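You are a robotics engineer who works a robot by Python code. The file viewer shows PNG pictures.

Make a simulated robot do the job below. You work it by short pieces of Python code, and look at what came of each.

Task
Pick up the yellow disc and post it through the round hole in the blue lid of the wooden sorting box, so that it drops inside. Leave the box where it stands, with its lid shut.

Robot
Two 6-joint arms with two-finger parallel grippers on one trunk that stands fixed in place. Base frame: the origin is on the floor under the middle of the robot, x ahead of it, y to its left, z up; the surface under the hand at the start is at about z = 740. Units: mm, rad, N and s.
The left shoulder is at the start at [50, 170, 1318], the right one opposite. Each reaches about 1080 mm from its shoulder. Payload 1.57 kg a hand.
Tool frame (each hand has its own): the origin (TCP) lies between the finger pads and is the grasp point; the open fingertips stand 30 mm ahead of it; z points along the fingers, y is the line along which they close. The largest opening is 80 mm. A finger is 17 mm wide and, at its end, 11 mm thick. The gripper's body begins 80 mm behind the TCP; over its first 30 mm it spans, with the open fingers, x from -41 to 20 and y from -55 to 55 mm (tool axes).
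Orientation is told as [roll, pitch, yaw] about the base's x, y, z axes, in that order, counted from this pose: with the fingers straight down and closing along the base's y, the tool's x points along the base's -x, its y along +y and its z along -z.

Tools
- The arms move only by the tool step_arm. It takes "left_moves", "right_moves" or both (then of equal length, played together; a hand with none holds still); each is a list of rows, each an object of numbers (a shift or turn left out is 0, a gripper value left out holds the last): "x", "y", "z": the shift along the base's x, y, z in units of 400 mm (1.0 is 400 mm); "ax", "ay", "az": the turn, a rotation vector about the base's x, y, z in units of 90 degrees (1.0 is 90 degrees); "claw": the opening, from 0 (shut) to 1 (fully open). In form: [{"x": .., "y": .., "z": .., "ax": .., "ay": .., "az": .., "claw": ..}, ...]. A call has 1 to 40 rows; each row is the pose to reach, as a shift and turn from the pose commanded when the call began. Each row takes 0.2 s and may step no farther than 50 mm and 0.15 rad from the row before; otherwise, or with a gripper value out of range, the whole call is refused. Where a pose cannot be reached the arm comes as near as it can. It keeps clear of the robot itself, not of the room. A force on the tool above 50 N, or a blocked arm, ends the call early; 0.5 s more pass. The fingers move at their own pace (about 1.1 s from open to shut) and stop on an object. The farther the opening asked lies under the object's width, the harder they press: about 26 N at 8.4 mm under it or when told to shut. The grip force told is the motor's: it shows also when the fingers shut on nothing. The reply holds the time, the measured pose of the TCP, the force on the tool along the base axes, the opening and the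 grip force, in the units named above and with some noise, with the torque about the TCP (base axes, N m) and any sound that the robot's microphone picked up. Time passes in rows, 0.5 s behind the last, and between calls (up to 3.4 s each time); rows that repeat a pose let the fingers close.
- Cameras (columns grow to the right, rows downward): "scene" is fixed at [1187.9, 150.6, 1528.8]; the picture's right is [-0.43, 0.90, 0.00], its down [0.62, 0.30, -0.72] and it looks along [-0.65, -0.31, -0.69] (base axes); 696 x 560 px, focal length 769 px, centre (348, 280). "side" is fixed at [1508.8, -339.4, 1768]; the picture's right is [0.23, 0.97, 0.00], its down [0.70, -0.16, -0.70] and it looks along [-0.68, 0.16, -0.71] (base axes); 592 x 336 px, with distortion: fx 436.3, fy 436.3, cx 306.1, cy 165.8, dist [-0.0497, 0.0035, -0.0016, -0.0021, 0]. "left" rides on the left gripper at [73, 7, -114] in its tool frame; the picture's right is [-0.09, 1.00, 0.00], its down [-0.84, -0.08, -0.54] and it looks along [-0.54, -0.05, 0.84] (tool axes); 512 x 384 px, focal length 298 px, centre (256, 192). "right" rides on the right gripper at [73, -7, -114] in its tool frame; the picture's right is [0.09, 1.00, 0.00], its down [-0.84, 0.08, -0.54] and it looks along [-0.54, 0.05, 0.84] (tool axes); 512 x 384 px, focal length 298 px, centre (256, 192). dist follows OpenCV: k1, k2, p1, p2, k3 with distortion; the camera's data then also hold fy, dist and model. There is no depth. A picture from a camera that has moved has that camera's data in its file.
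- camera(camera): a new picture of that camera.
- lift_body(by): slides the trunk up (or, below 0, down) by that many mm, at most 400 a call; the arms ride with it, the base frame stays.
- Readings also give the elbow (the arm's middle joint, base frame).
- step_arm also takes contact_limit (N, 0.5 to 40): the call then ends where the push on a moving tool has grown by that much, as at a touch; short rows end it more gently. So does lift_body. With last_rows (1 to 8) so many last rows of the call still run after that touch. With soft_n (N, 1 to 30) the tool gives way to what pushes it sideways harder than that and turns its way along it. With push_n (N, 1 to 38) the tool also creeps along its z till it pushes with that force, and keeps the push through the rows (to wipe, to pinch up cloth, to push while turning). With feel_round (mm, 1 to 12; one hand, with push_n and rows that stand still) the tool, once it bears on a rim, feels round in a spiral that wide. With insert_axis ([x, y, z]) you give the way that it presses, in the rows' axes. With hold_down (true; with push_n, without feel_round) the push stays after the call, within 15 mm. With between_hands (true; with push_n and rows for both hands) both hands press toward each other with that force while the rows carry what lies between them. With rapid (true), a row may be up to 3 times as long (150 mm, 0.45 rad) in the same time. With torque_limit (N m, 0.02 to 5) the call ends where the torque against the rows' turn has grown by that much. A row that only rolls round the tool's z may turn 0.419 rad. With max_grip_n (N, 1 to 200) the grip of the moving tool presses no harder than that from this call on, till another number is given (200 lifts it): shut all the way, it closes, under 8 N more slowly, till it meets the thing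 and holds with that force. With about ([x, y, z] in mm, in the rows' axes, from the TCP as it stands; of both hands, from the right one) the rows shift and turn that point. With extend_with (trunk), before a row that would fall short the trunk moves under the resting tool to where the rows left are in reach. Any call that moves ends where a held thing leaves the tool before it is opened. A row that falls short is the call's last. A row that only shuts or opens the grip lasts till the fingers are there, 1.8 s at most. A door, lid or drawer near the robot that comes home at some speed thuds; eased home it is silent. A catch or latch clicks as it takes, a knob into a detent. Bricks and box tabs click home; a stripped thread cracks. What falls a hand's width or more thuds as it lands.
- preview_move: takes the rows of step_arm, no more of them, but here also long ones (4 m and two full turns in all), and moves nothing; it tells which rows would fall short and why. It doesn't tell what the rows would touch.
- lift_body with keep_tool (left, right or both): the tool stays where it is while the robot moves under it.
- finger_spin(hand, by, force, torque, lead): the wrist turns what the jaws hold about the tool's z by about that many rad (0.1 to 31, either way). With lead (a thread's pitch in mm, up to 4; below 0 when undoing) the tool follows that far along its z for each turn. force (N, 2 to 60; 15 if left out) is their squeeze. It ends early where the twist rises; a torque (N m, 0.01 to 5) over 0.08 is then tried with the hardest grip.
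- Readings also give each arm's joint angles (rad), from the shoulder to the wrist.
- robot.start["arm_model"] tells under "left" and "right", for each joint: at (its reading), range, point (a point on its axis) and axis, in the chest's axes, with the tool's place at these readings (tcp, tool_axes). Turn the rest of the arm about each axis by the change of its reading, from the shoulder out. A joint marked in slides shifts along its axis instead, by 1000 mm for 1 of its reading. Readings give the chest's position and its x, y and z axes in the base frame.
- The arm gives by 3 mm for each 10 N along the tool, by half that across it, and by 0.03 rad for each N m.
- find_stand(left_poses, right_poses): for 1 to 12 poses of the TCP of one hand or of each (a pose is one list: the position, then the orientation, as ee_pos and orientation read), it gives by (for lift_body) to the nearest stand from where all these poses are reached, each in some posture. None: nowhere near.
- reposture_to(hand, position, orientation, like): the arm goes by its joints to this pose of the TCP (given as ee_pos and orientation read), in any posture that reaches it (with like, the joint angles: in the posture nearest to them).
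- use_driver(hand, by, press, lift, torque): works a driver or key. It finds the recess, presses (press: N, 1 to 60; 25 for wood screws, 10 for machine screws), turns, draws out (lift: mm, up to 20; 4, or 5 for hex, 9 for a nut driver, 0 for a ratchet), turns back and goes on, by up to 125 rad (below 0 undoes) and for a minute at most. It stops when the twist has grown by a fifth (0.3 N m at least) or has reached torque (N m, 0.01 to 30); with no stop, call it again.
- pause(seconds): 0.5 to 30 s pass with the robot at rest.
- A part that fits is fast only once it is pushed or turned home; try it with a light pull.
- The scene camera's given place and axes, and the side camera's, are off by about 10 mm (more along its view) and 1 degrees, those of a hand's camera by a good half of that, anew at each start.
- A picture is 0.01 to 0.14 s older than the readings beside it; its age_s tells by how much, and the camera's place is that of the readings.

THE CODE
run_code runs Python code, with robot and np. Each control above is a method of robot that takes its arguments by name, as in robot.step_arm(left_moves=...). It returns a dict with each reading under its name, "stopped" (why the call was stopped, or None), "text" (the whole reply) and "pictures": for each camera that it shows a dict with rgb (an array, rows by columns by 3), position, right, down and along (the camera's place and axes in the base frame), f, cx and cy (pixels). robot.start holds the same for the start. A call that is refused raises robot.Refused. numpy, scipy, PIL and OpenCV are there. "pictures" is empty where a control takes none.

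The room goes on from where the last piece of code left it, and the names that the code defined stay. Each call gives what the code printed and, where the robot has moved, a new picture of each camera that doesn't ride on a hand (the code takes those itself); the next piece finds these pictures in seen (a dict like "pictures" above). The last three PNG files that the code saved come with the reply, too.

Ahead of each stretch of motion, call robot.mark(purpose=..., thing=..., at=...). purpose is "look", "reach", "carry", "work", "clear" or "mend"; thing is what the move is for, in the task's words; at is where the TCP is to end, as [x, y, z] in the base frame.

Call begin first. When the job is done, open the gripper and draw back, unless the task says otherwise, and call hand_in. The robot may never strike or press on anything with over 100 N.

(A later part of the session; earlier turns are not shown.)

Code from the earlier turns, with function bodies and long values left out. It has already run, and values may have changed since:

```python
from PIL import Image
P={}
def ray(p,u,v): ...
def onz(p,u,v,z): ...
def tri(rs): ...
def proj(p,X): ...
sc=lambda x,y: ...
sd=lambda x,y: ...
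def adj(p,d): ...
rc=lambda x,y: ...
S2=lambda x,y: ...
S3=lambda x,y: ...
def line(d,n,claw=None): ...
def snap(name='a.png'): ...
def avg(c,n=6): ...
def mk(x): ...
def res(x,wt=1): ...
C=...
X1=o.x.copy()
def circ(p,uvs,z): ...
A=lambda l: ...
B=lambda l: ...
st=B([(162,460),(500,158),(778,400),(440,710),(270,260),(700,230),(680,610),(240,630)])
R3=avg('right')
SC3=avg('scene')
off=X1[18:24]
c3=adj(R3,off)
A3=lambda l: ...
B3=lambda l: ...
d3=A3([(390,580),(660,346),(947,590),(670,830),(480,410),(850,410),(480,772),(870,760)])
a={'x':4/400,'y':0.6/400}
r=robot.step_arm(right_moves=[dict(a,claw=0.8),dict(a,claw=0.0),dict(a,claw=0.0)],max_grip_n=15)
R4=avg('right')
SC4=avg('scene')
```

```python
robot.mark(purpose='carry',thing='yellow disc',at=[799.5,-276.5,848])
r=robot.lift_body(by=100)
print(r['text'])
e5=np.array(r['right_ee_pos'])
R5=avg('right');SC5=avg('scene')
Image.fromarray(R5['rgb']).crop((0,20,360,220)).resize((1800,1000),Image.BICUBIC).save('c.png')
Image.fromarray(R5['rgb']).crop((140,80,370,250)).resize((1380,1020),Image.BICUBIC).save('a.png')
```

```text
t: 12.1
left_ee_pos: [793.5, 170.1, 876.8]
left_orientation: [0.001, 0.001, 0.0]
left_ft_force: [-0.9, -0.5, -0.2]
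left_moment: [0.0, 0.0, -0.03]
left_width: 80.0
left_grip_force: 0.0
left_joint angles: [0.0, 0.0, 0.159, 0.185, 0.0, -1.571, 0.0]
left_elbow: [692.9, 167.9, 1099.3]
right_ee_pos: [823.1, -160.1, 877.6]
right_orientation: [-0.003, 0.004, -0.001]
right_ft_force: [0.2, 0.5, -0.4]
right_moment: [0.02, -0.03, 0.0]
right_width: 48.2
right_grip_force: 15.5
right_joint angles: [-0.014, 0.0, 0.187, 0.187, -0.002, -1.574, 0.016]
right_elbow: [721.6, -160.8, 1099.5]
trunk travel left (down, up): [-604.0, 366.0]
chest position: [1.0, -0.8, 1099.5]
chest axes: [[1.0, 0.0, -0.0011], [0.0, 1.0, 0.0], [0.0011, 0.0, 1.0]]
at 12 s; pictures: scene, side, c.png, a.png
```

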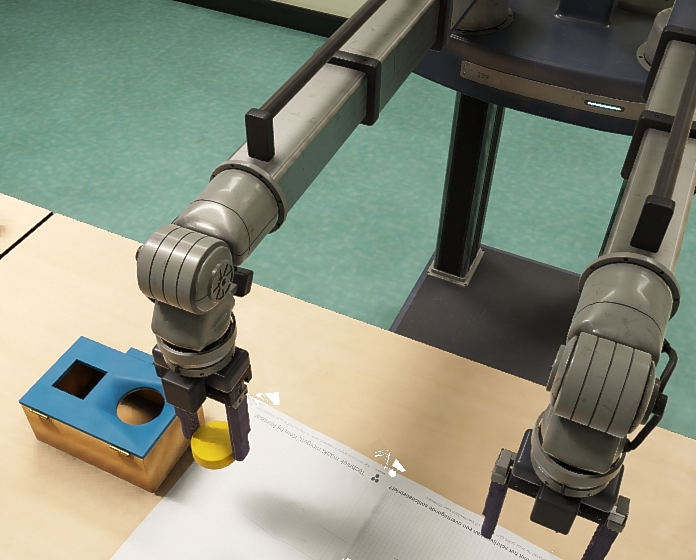

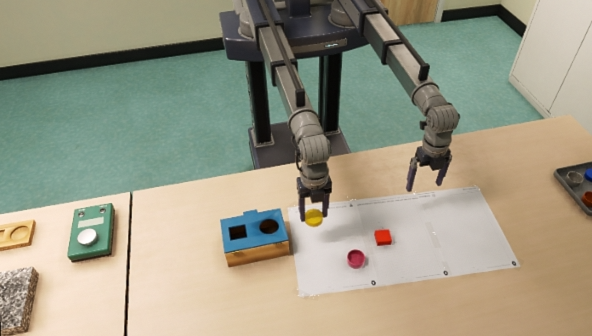

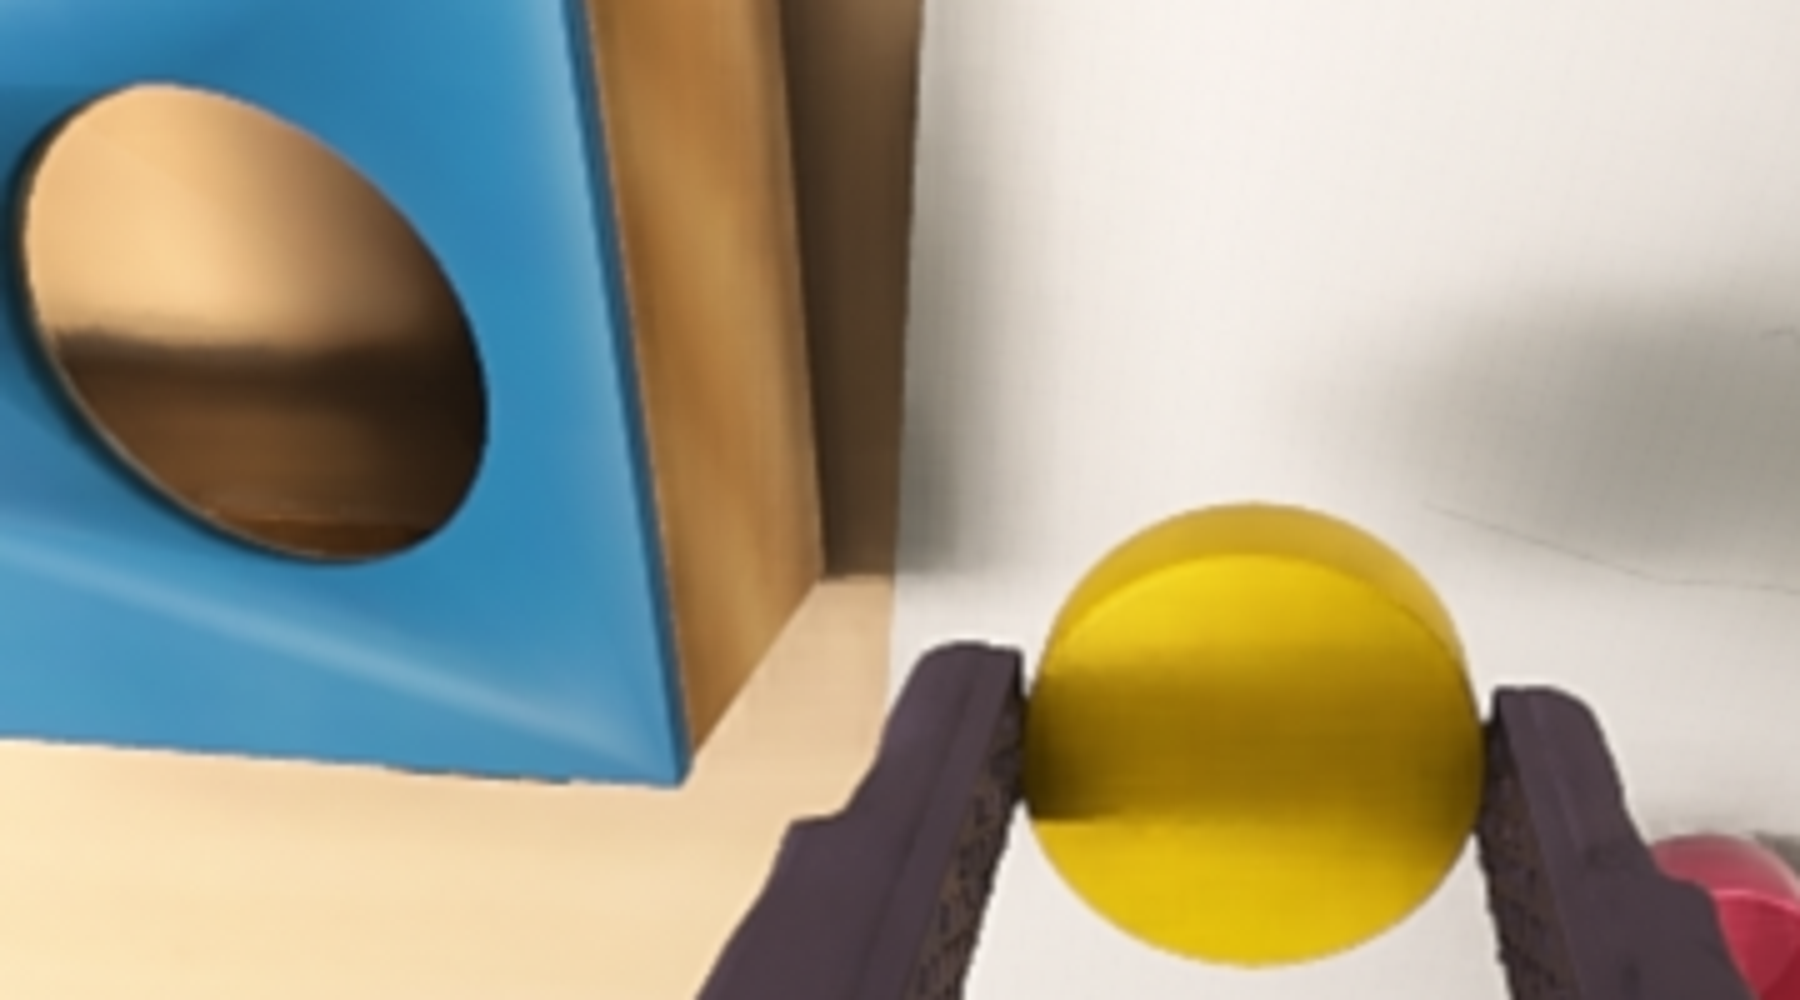

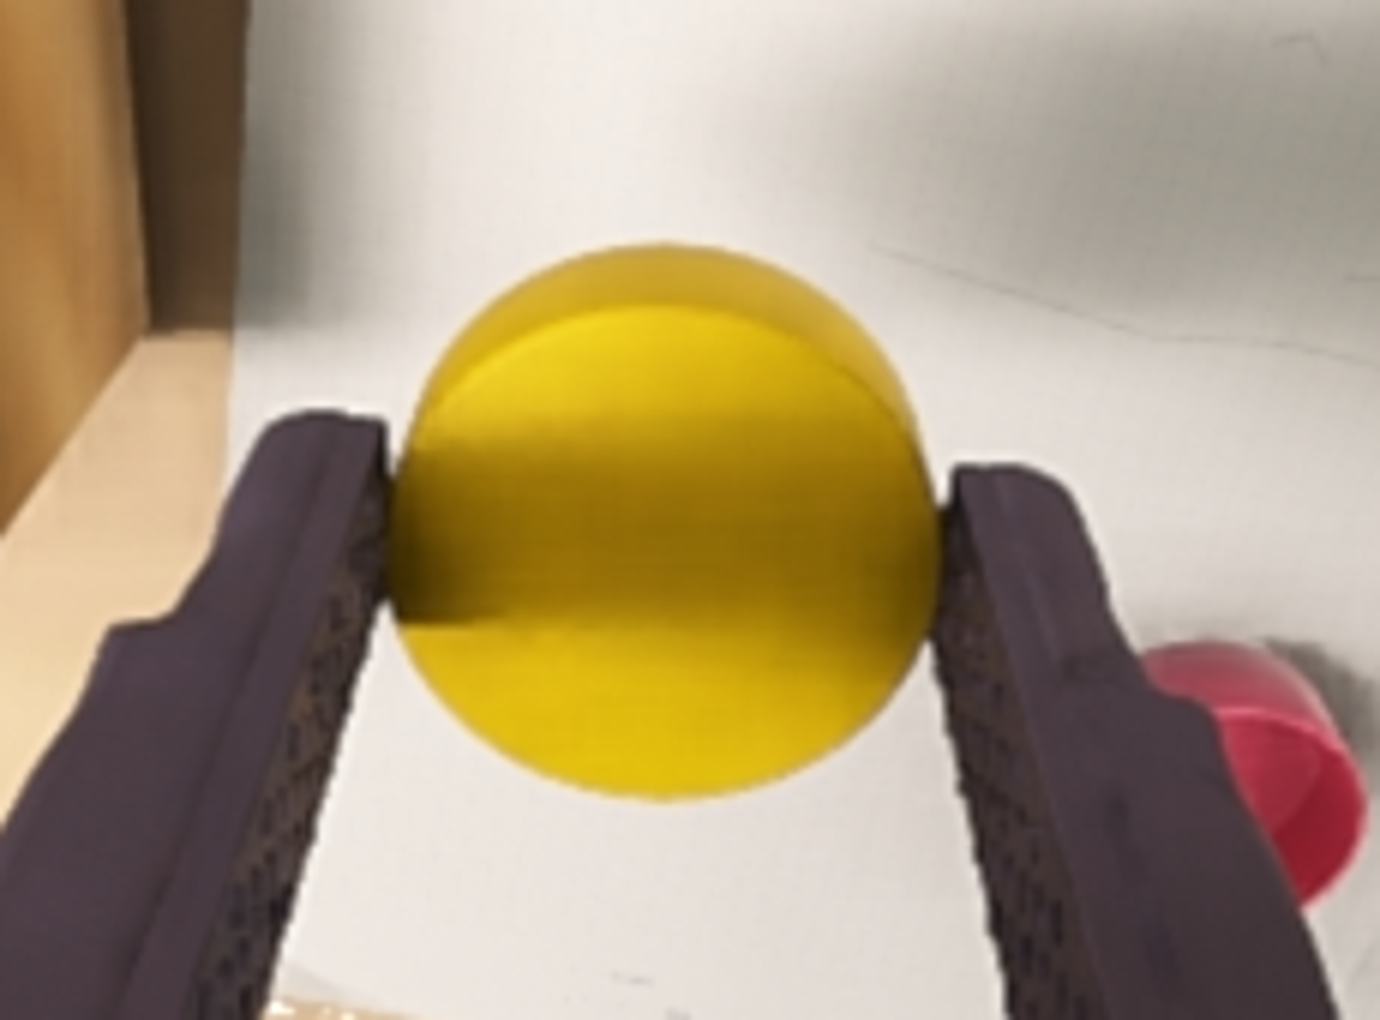

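```python
r=robot.step_arm(right_moves=line([-23.5,-116.8],6))
print(r['text'])
e6=np.array(r['right_ee_pos'])
R6=avg('right');SC6=avg('scene');SD6=avg('side')
Image.fromarray(R6['rgb']).crop((140,60,370,230)).resize((1380,1020),Image.BICUBIC).save('a.png')
Image.fromarray(SC6['rgb']).crop((80,330,200,450)).resize((960,960),Image.BICUBIC).save('b.png')
Image.fromarray(R6['rgb']).resize((1536,1152),Image.BICUBIC).save('c.png')
```

```text
t: 13.4
left_ee_pos: [793.3, 170.3, 877.0]
left_orientation: [0.001, 0.001, 0.0]
left_ft_force: [0.1, -0.7, 0.2]
left_moment: [-0.02, 0.03, -0.04]
left_width: 80.0
left_grip_force: 0.1
left_joint angles: [0.0, 0.0, 0.159, 0.185, 0.0, -1.571, 0.0]
left_elbow: [692.9, 167.9, 1099.3]
right_ee_pos: [806.4, -239.5, 877.5]
right_orientation: [-0.002, -0.002, 0.0]
right_ft_force: [-0.1, -0.3, 0.0]
right_moment: [-0.01, -0.01, -0.04]
right_width: 29.9
right_grip_force: 0.0
right_joint angles: [0.093, 0.0, 0.178, 0.178, 0.0, -1.567, -0.091]
right_elbow: [705.5, -228.6, 1096.5]
right joints allow a turn about the tool's z of: [2.967, -2.793]
trunk travel left (down, up): [-604.0, 366.0]
chest position: [0.8, -0.7, 1099.6]
chest axes: [[1.0, 0.0001, -0.0009], [-0.0001, 1.0, -0.0001], [0.0009, 0.0001, 1.0]]
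heard: thud
stopped in row 4 (right hand): the held thing left the tool; the commanded pose is now the measured one
at 14 s; pictures: scene, side, a.png, b.png, c.png
```

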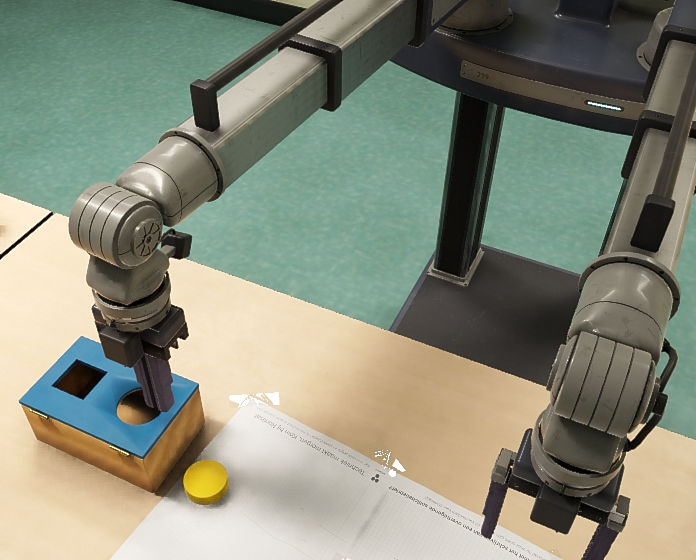

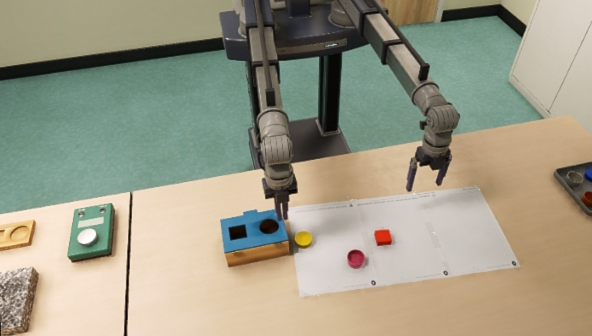

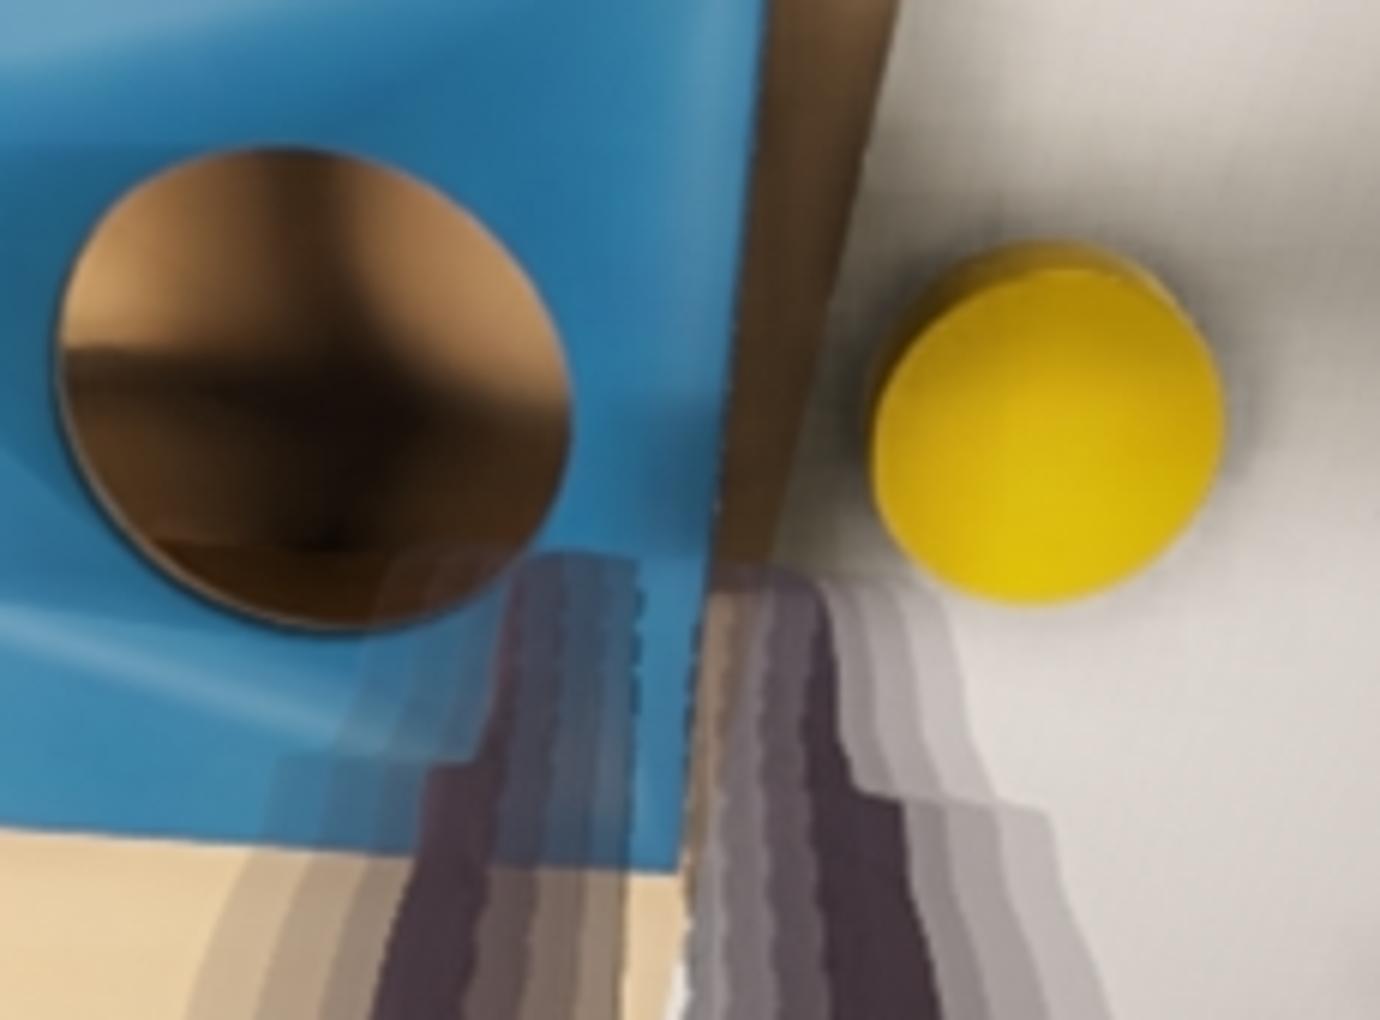

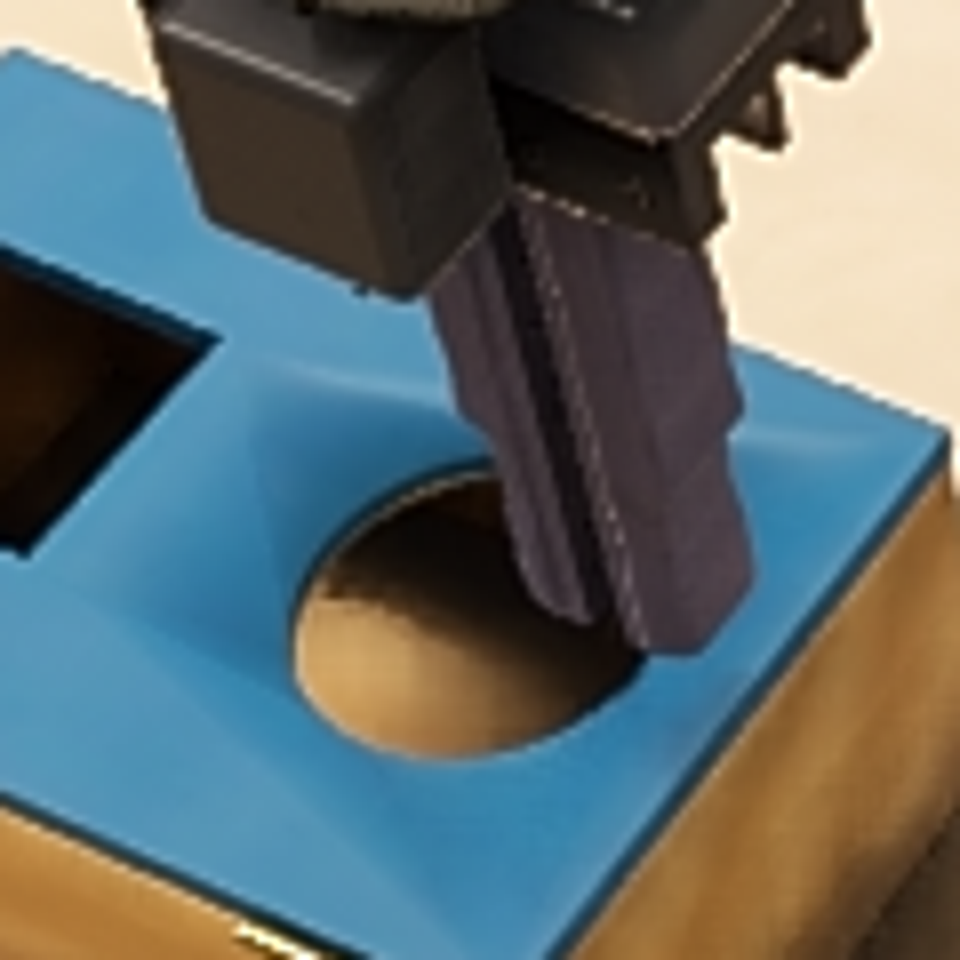

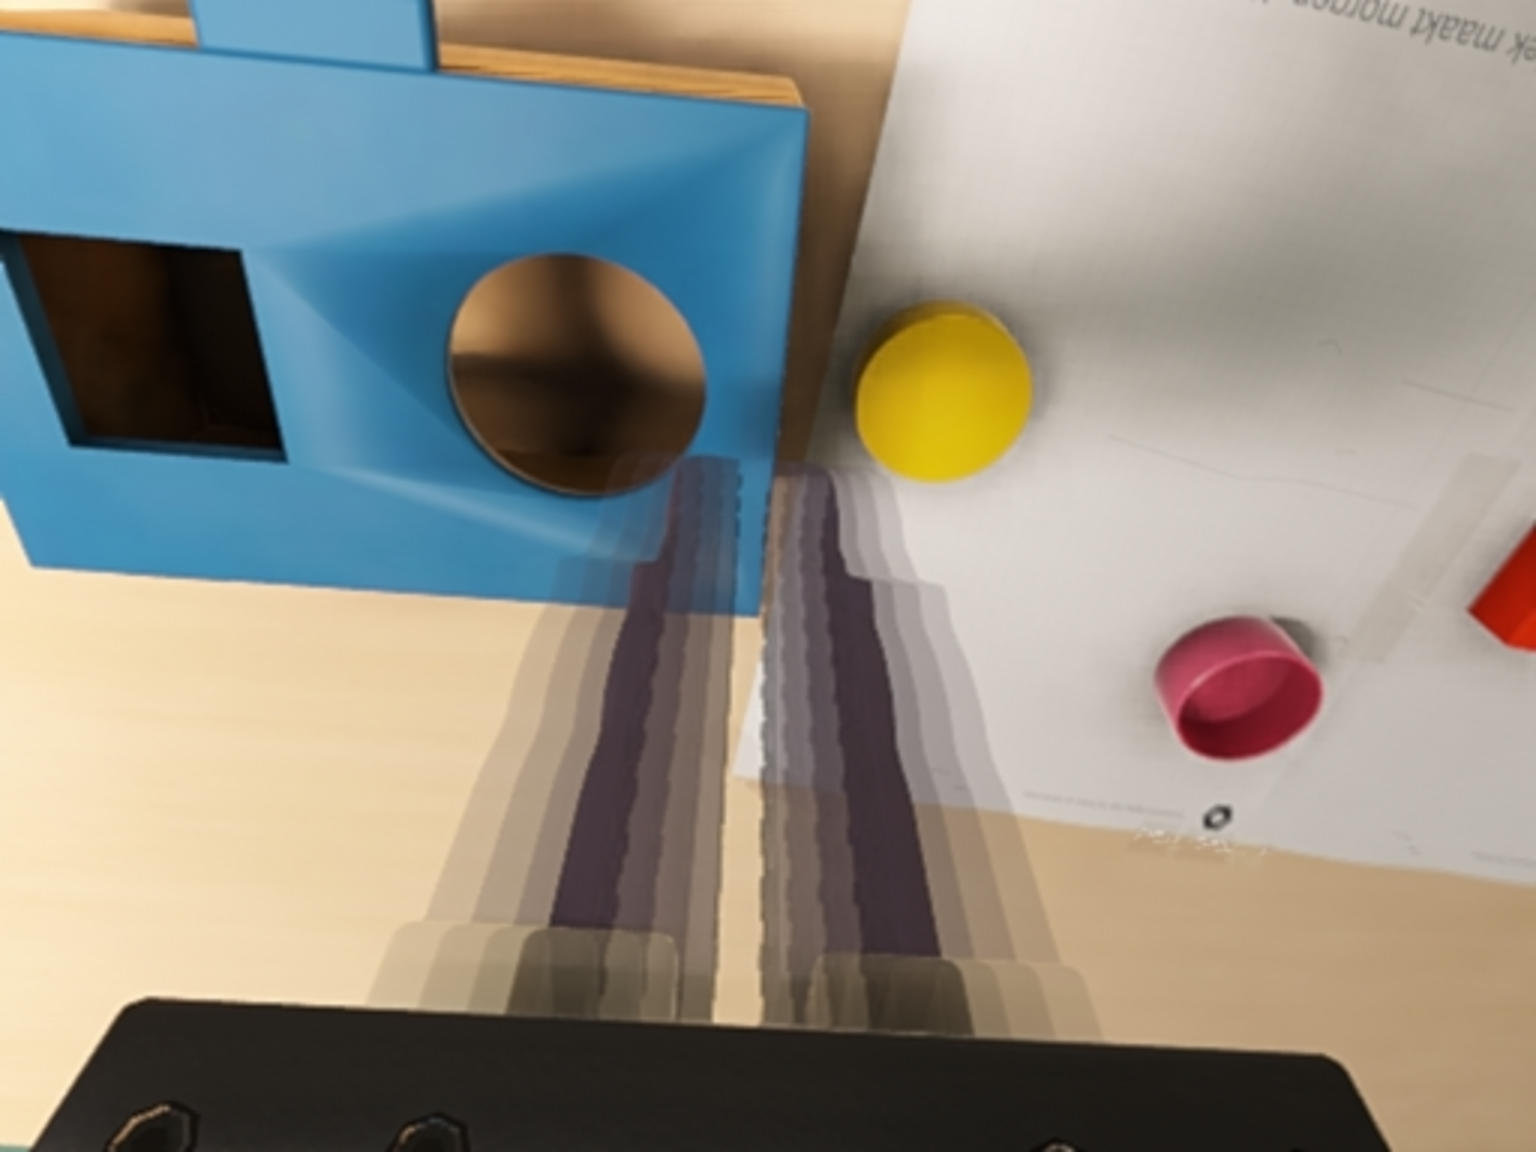

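```python
R7=avg('right');SC7=avg('scene');SD7=avg('side')
c7=adj(R7,off)
A6=lambda l:[(140+x/6,60+y/6) for x,y in l]
d7=A6([(873,455),(1070,268),(1224,420),(1030,604),(935,325),(1175,310),(1165,550),(915,560)])
for z in(756,757.5):print('disc',circ(c7,d7,z))
h7=A6([(52,350),(280,145),(574,415),(340,641),(120,205),(480,228),(520,565),(130,560)])
for z in(816.4,818):print('hole',circ(c7,h7,z))
print('lid corners',onz(c7,808/3,110/3,817),onz(c7,760/3,617/3,817),onz(c7,32/3,566/3,817))
print(R7['position']+[73,7,-114])
Image.fromarray(R7['rgb']).crop((170,120,330,340)).resize((960,1320),Image.BICUBIC).save('a.png')
Image.fromarray(SC7['rgb']).crop((0,320,280,540)).resize((1400,1100),Image.BICUBIC).save('b.png')
Image.fromarray(P['scene']['rgb']).crop((500,240,696,450)).resize((1176,1260),Image.BICUBIC).save('c.png')
```

```text
disc (array([ 818.21, -186.01,   24.45]), 0.19555003352547948)
disc (array([ 817.64, -186.37,   24.3 ]), 0.19427233917019884)
hole (array([ 798.54, -276.77,   26.56]), 0.259472223927245)
hole (array([ 797.91, -276.47,   26.32]), 0.25703804965889915)
lid corners [ 743.88 -235.15  817.  ] [ 852.45 -234.37  817.  ] [ 852.69 -402.59  817.  ]
[ 805.8 -239.9  878.1]
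at 14 s; pictures: a.png, b.png, c.png
```

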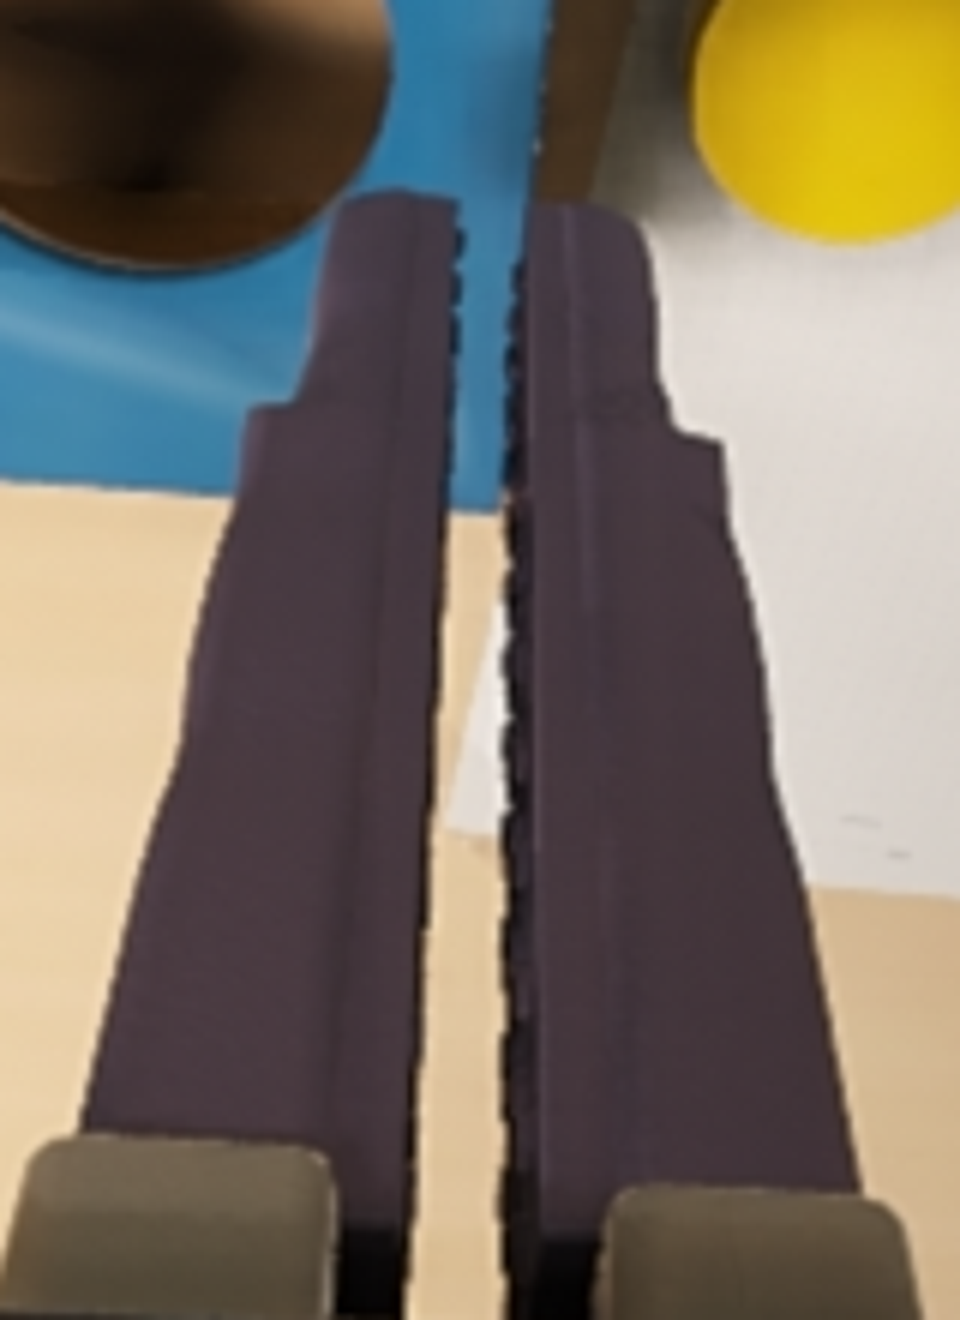

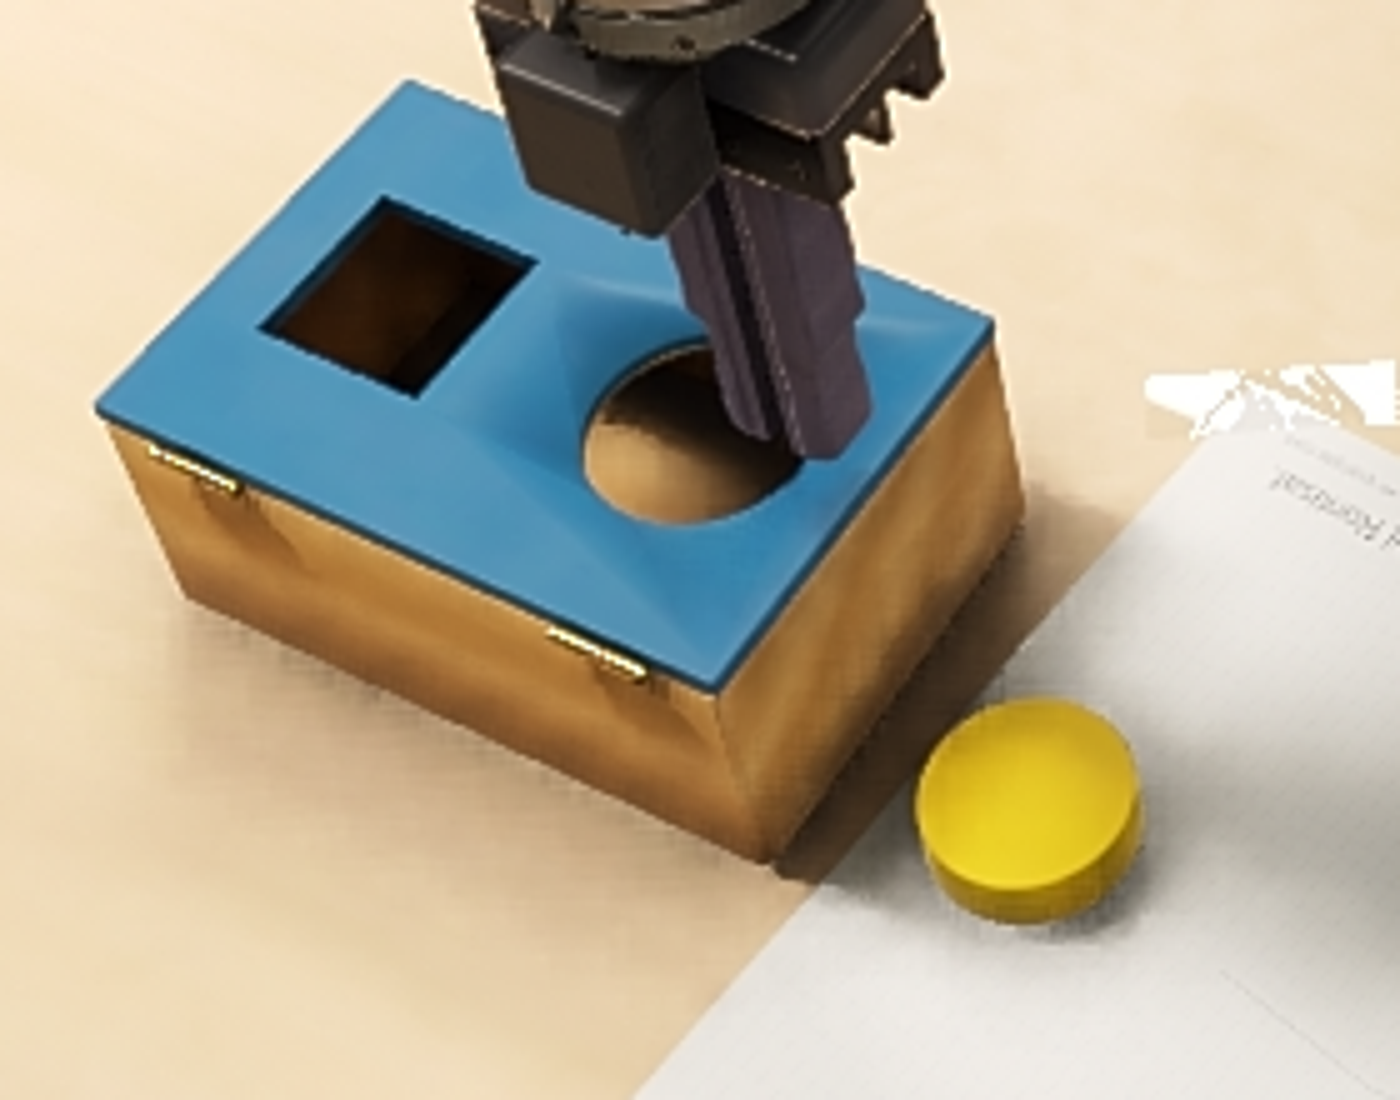

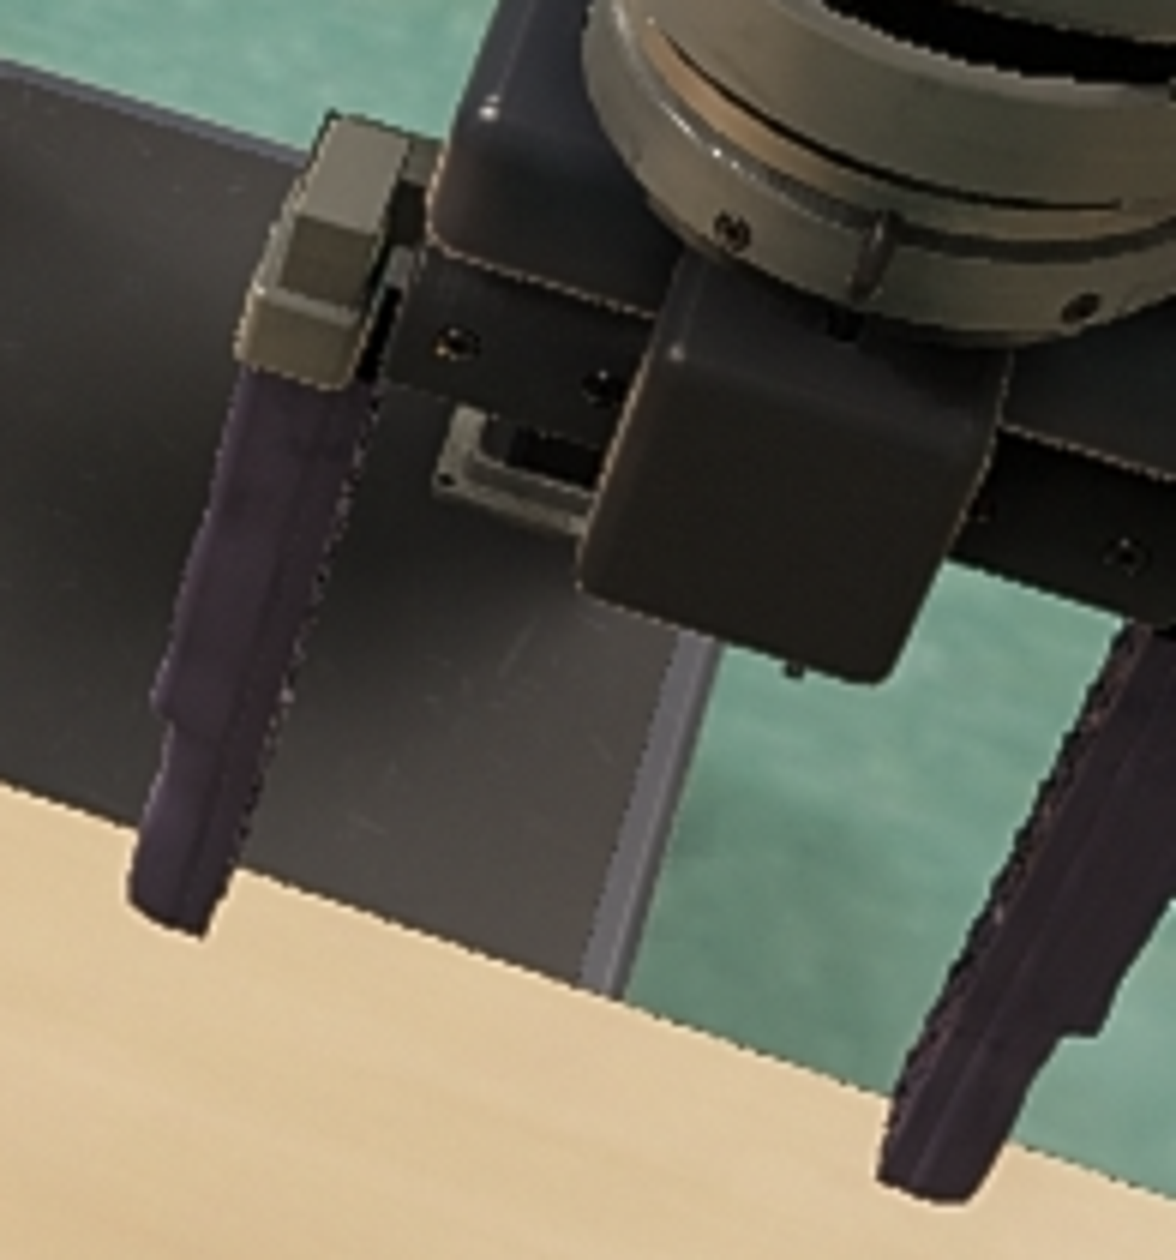

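```python
robot.mark(purpose='mend',thing='yellow disc',at=[819.7,-186.5,775.5])
n=12;rows=[]
w=np.array([.35,.8,1,1,1,1,1,1,1,1,.75,.3]);k=np.cumsum(w)/w.sum()
for kk in k:
    rows.append({'x':float(13.4*kk/400),'y':float(53.1*kk/400),'az':float(75/90*kk),'claw':0.9})
print(robot.preview_move(right_moves=rows)['text'])
r=robot.step_arm(right_moves=rows,max_grip_n=200)
print(r['text'])
e8=np.array(r['right_ee_pos'])
R8=avg('right');SC8=avg('scene')
Image.fromarray(R8['rgb']).resize((1536,1152),Image.BICUBIC).save('a.png')
```

```text
every row is in reach
t: 17.2
left_ee_pos: [793.3, 170.1, 877.0]
left_orientation: [0.001, 0.001, 0.0]
left_ft_force: [-0.3, 0.4, 0.2]
left_moment: [0.02, 0.02, -0.03]
left_width: 80.0
left_grip_force: 0.1
left_joint angles: [0.0, 0.0, 0.159, 0.185, 0.0, -1.571, 0.0]
left_elbow: [692.9, 167.9, 1099.3]
right_ee_pos: [819.6, -187.0, 877.3]
right_orientation: [-0.003, -0.008, 1.307]
right_ft_force: [0.4, -0.1, -0.1]
right_moment: [-0.01, -0.01, -0.01]
right_width: 71.7
right_grip_force: 0.1
right_joint angles: [0.023, 0.0, 0.183, 0.183, 0.007, -1.567, -1.332]
right_elbow: [719.9, -186.3, 1097.5]
right joints allow a turn about the tool's z of: [4.189, -1.571]
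trunk travel left (down, up): [-604.0, 366.0]
chest position: [0.8, -0.8, 1099.6]
chest axes: [[1.0, 0.0, -0.0009], [0.0, 1.0, 0.0], [0.0009, 0.0, 1.0]]
at 17 s; pictures: scene, side, a.png
```

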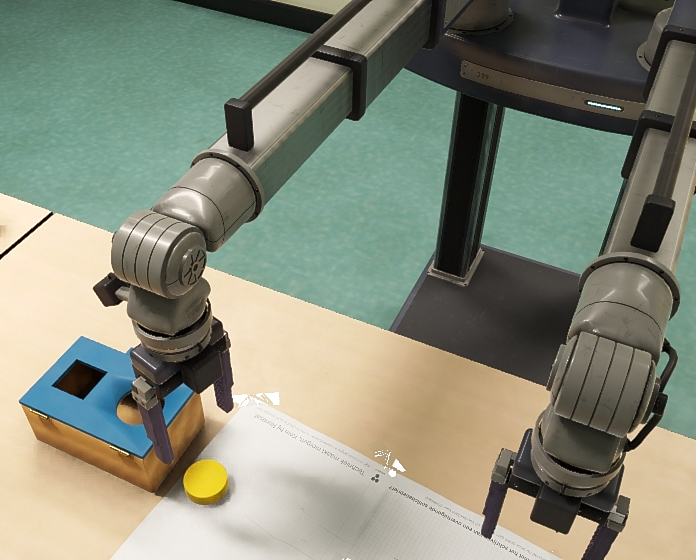

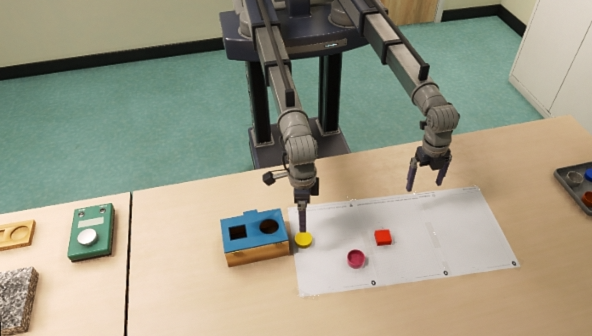

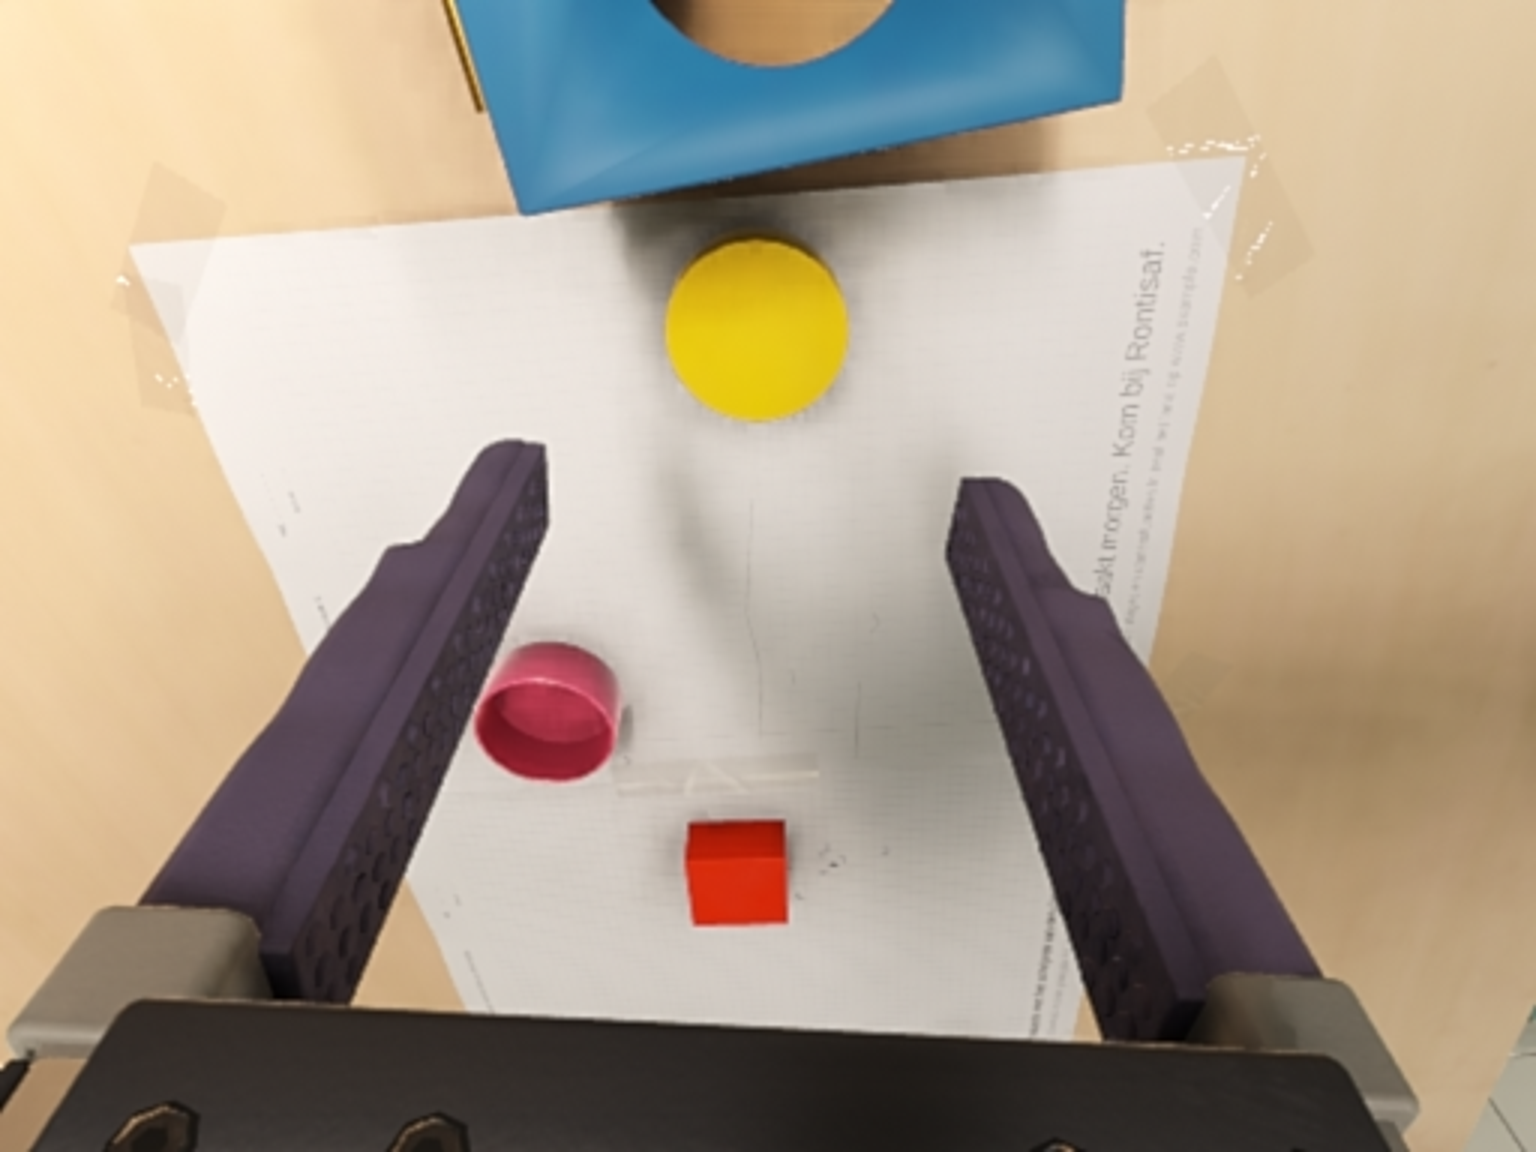

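```python
r=robot.lift_body(by=-102.5)
print(r['text'])
e9=np.array(r['right_ee_pos'])
R9=avg('right');SC9=avg('scene');L9=avg('left',3)
Image.fromarray(R9['rgb']).crop((140,80,370,250)).resize((1380,1020),Image.BICUBIC).save('a.png')
Image.fromarray(SC9['rgb']).crop((145,420,265,540)).resize((960,960),Image.BICUBIC).save('b.png')
Image.fromarray(L9['rgb']).crop((140,80,370,250)).resize((920,680),Image.BICUBIC).save('c.png')
```

```text
t: 19.0
left_ee_pos: [792.9, 169.3, 774.9]
left_orientation: [0.001, 0.001, 0.0]
left_ft_force: [-0.3, -0.7, 0.0]
left_moment: [0.0, 0.0, -0.03]
left_width: 80.0
left_grip_force: 0.1
left_joint angles: [0.0, 0.0, 0.159, 0.185, 0.0, -1.571, 0.0]
left_elbow: [691.4, 169.1, 998.8]
right_ee_pos: [820.5, -186.1, 775.2]
right_orientation: [0.0, -0.006, 1.305]
right_ft_force: [-1.0, -0.3, 0.1]
right_moment: [0.02, 0.02, 0.0]
right_width: 71.7
right_grip_force: 0.0
right_joint angles: [0.023, 0.0, 0.185, 0.185, 0.007, -1.567, -1.328]
right_elbow: [719.1, -189.1, 1000.0]
trunk travel left (down, up): [-502.0, 468.0]
chest position: [1.1, -0.0, 996.1]
chest axes: [[1.0, 0.0, -0.0009], [0.0, 1.0, 0.0], [0.0009, 0.0, 1.0]]
at 19 s; pictures: scene, side, a.png, b.png, c.png
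```

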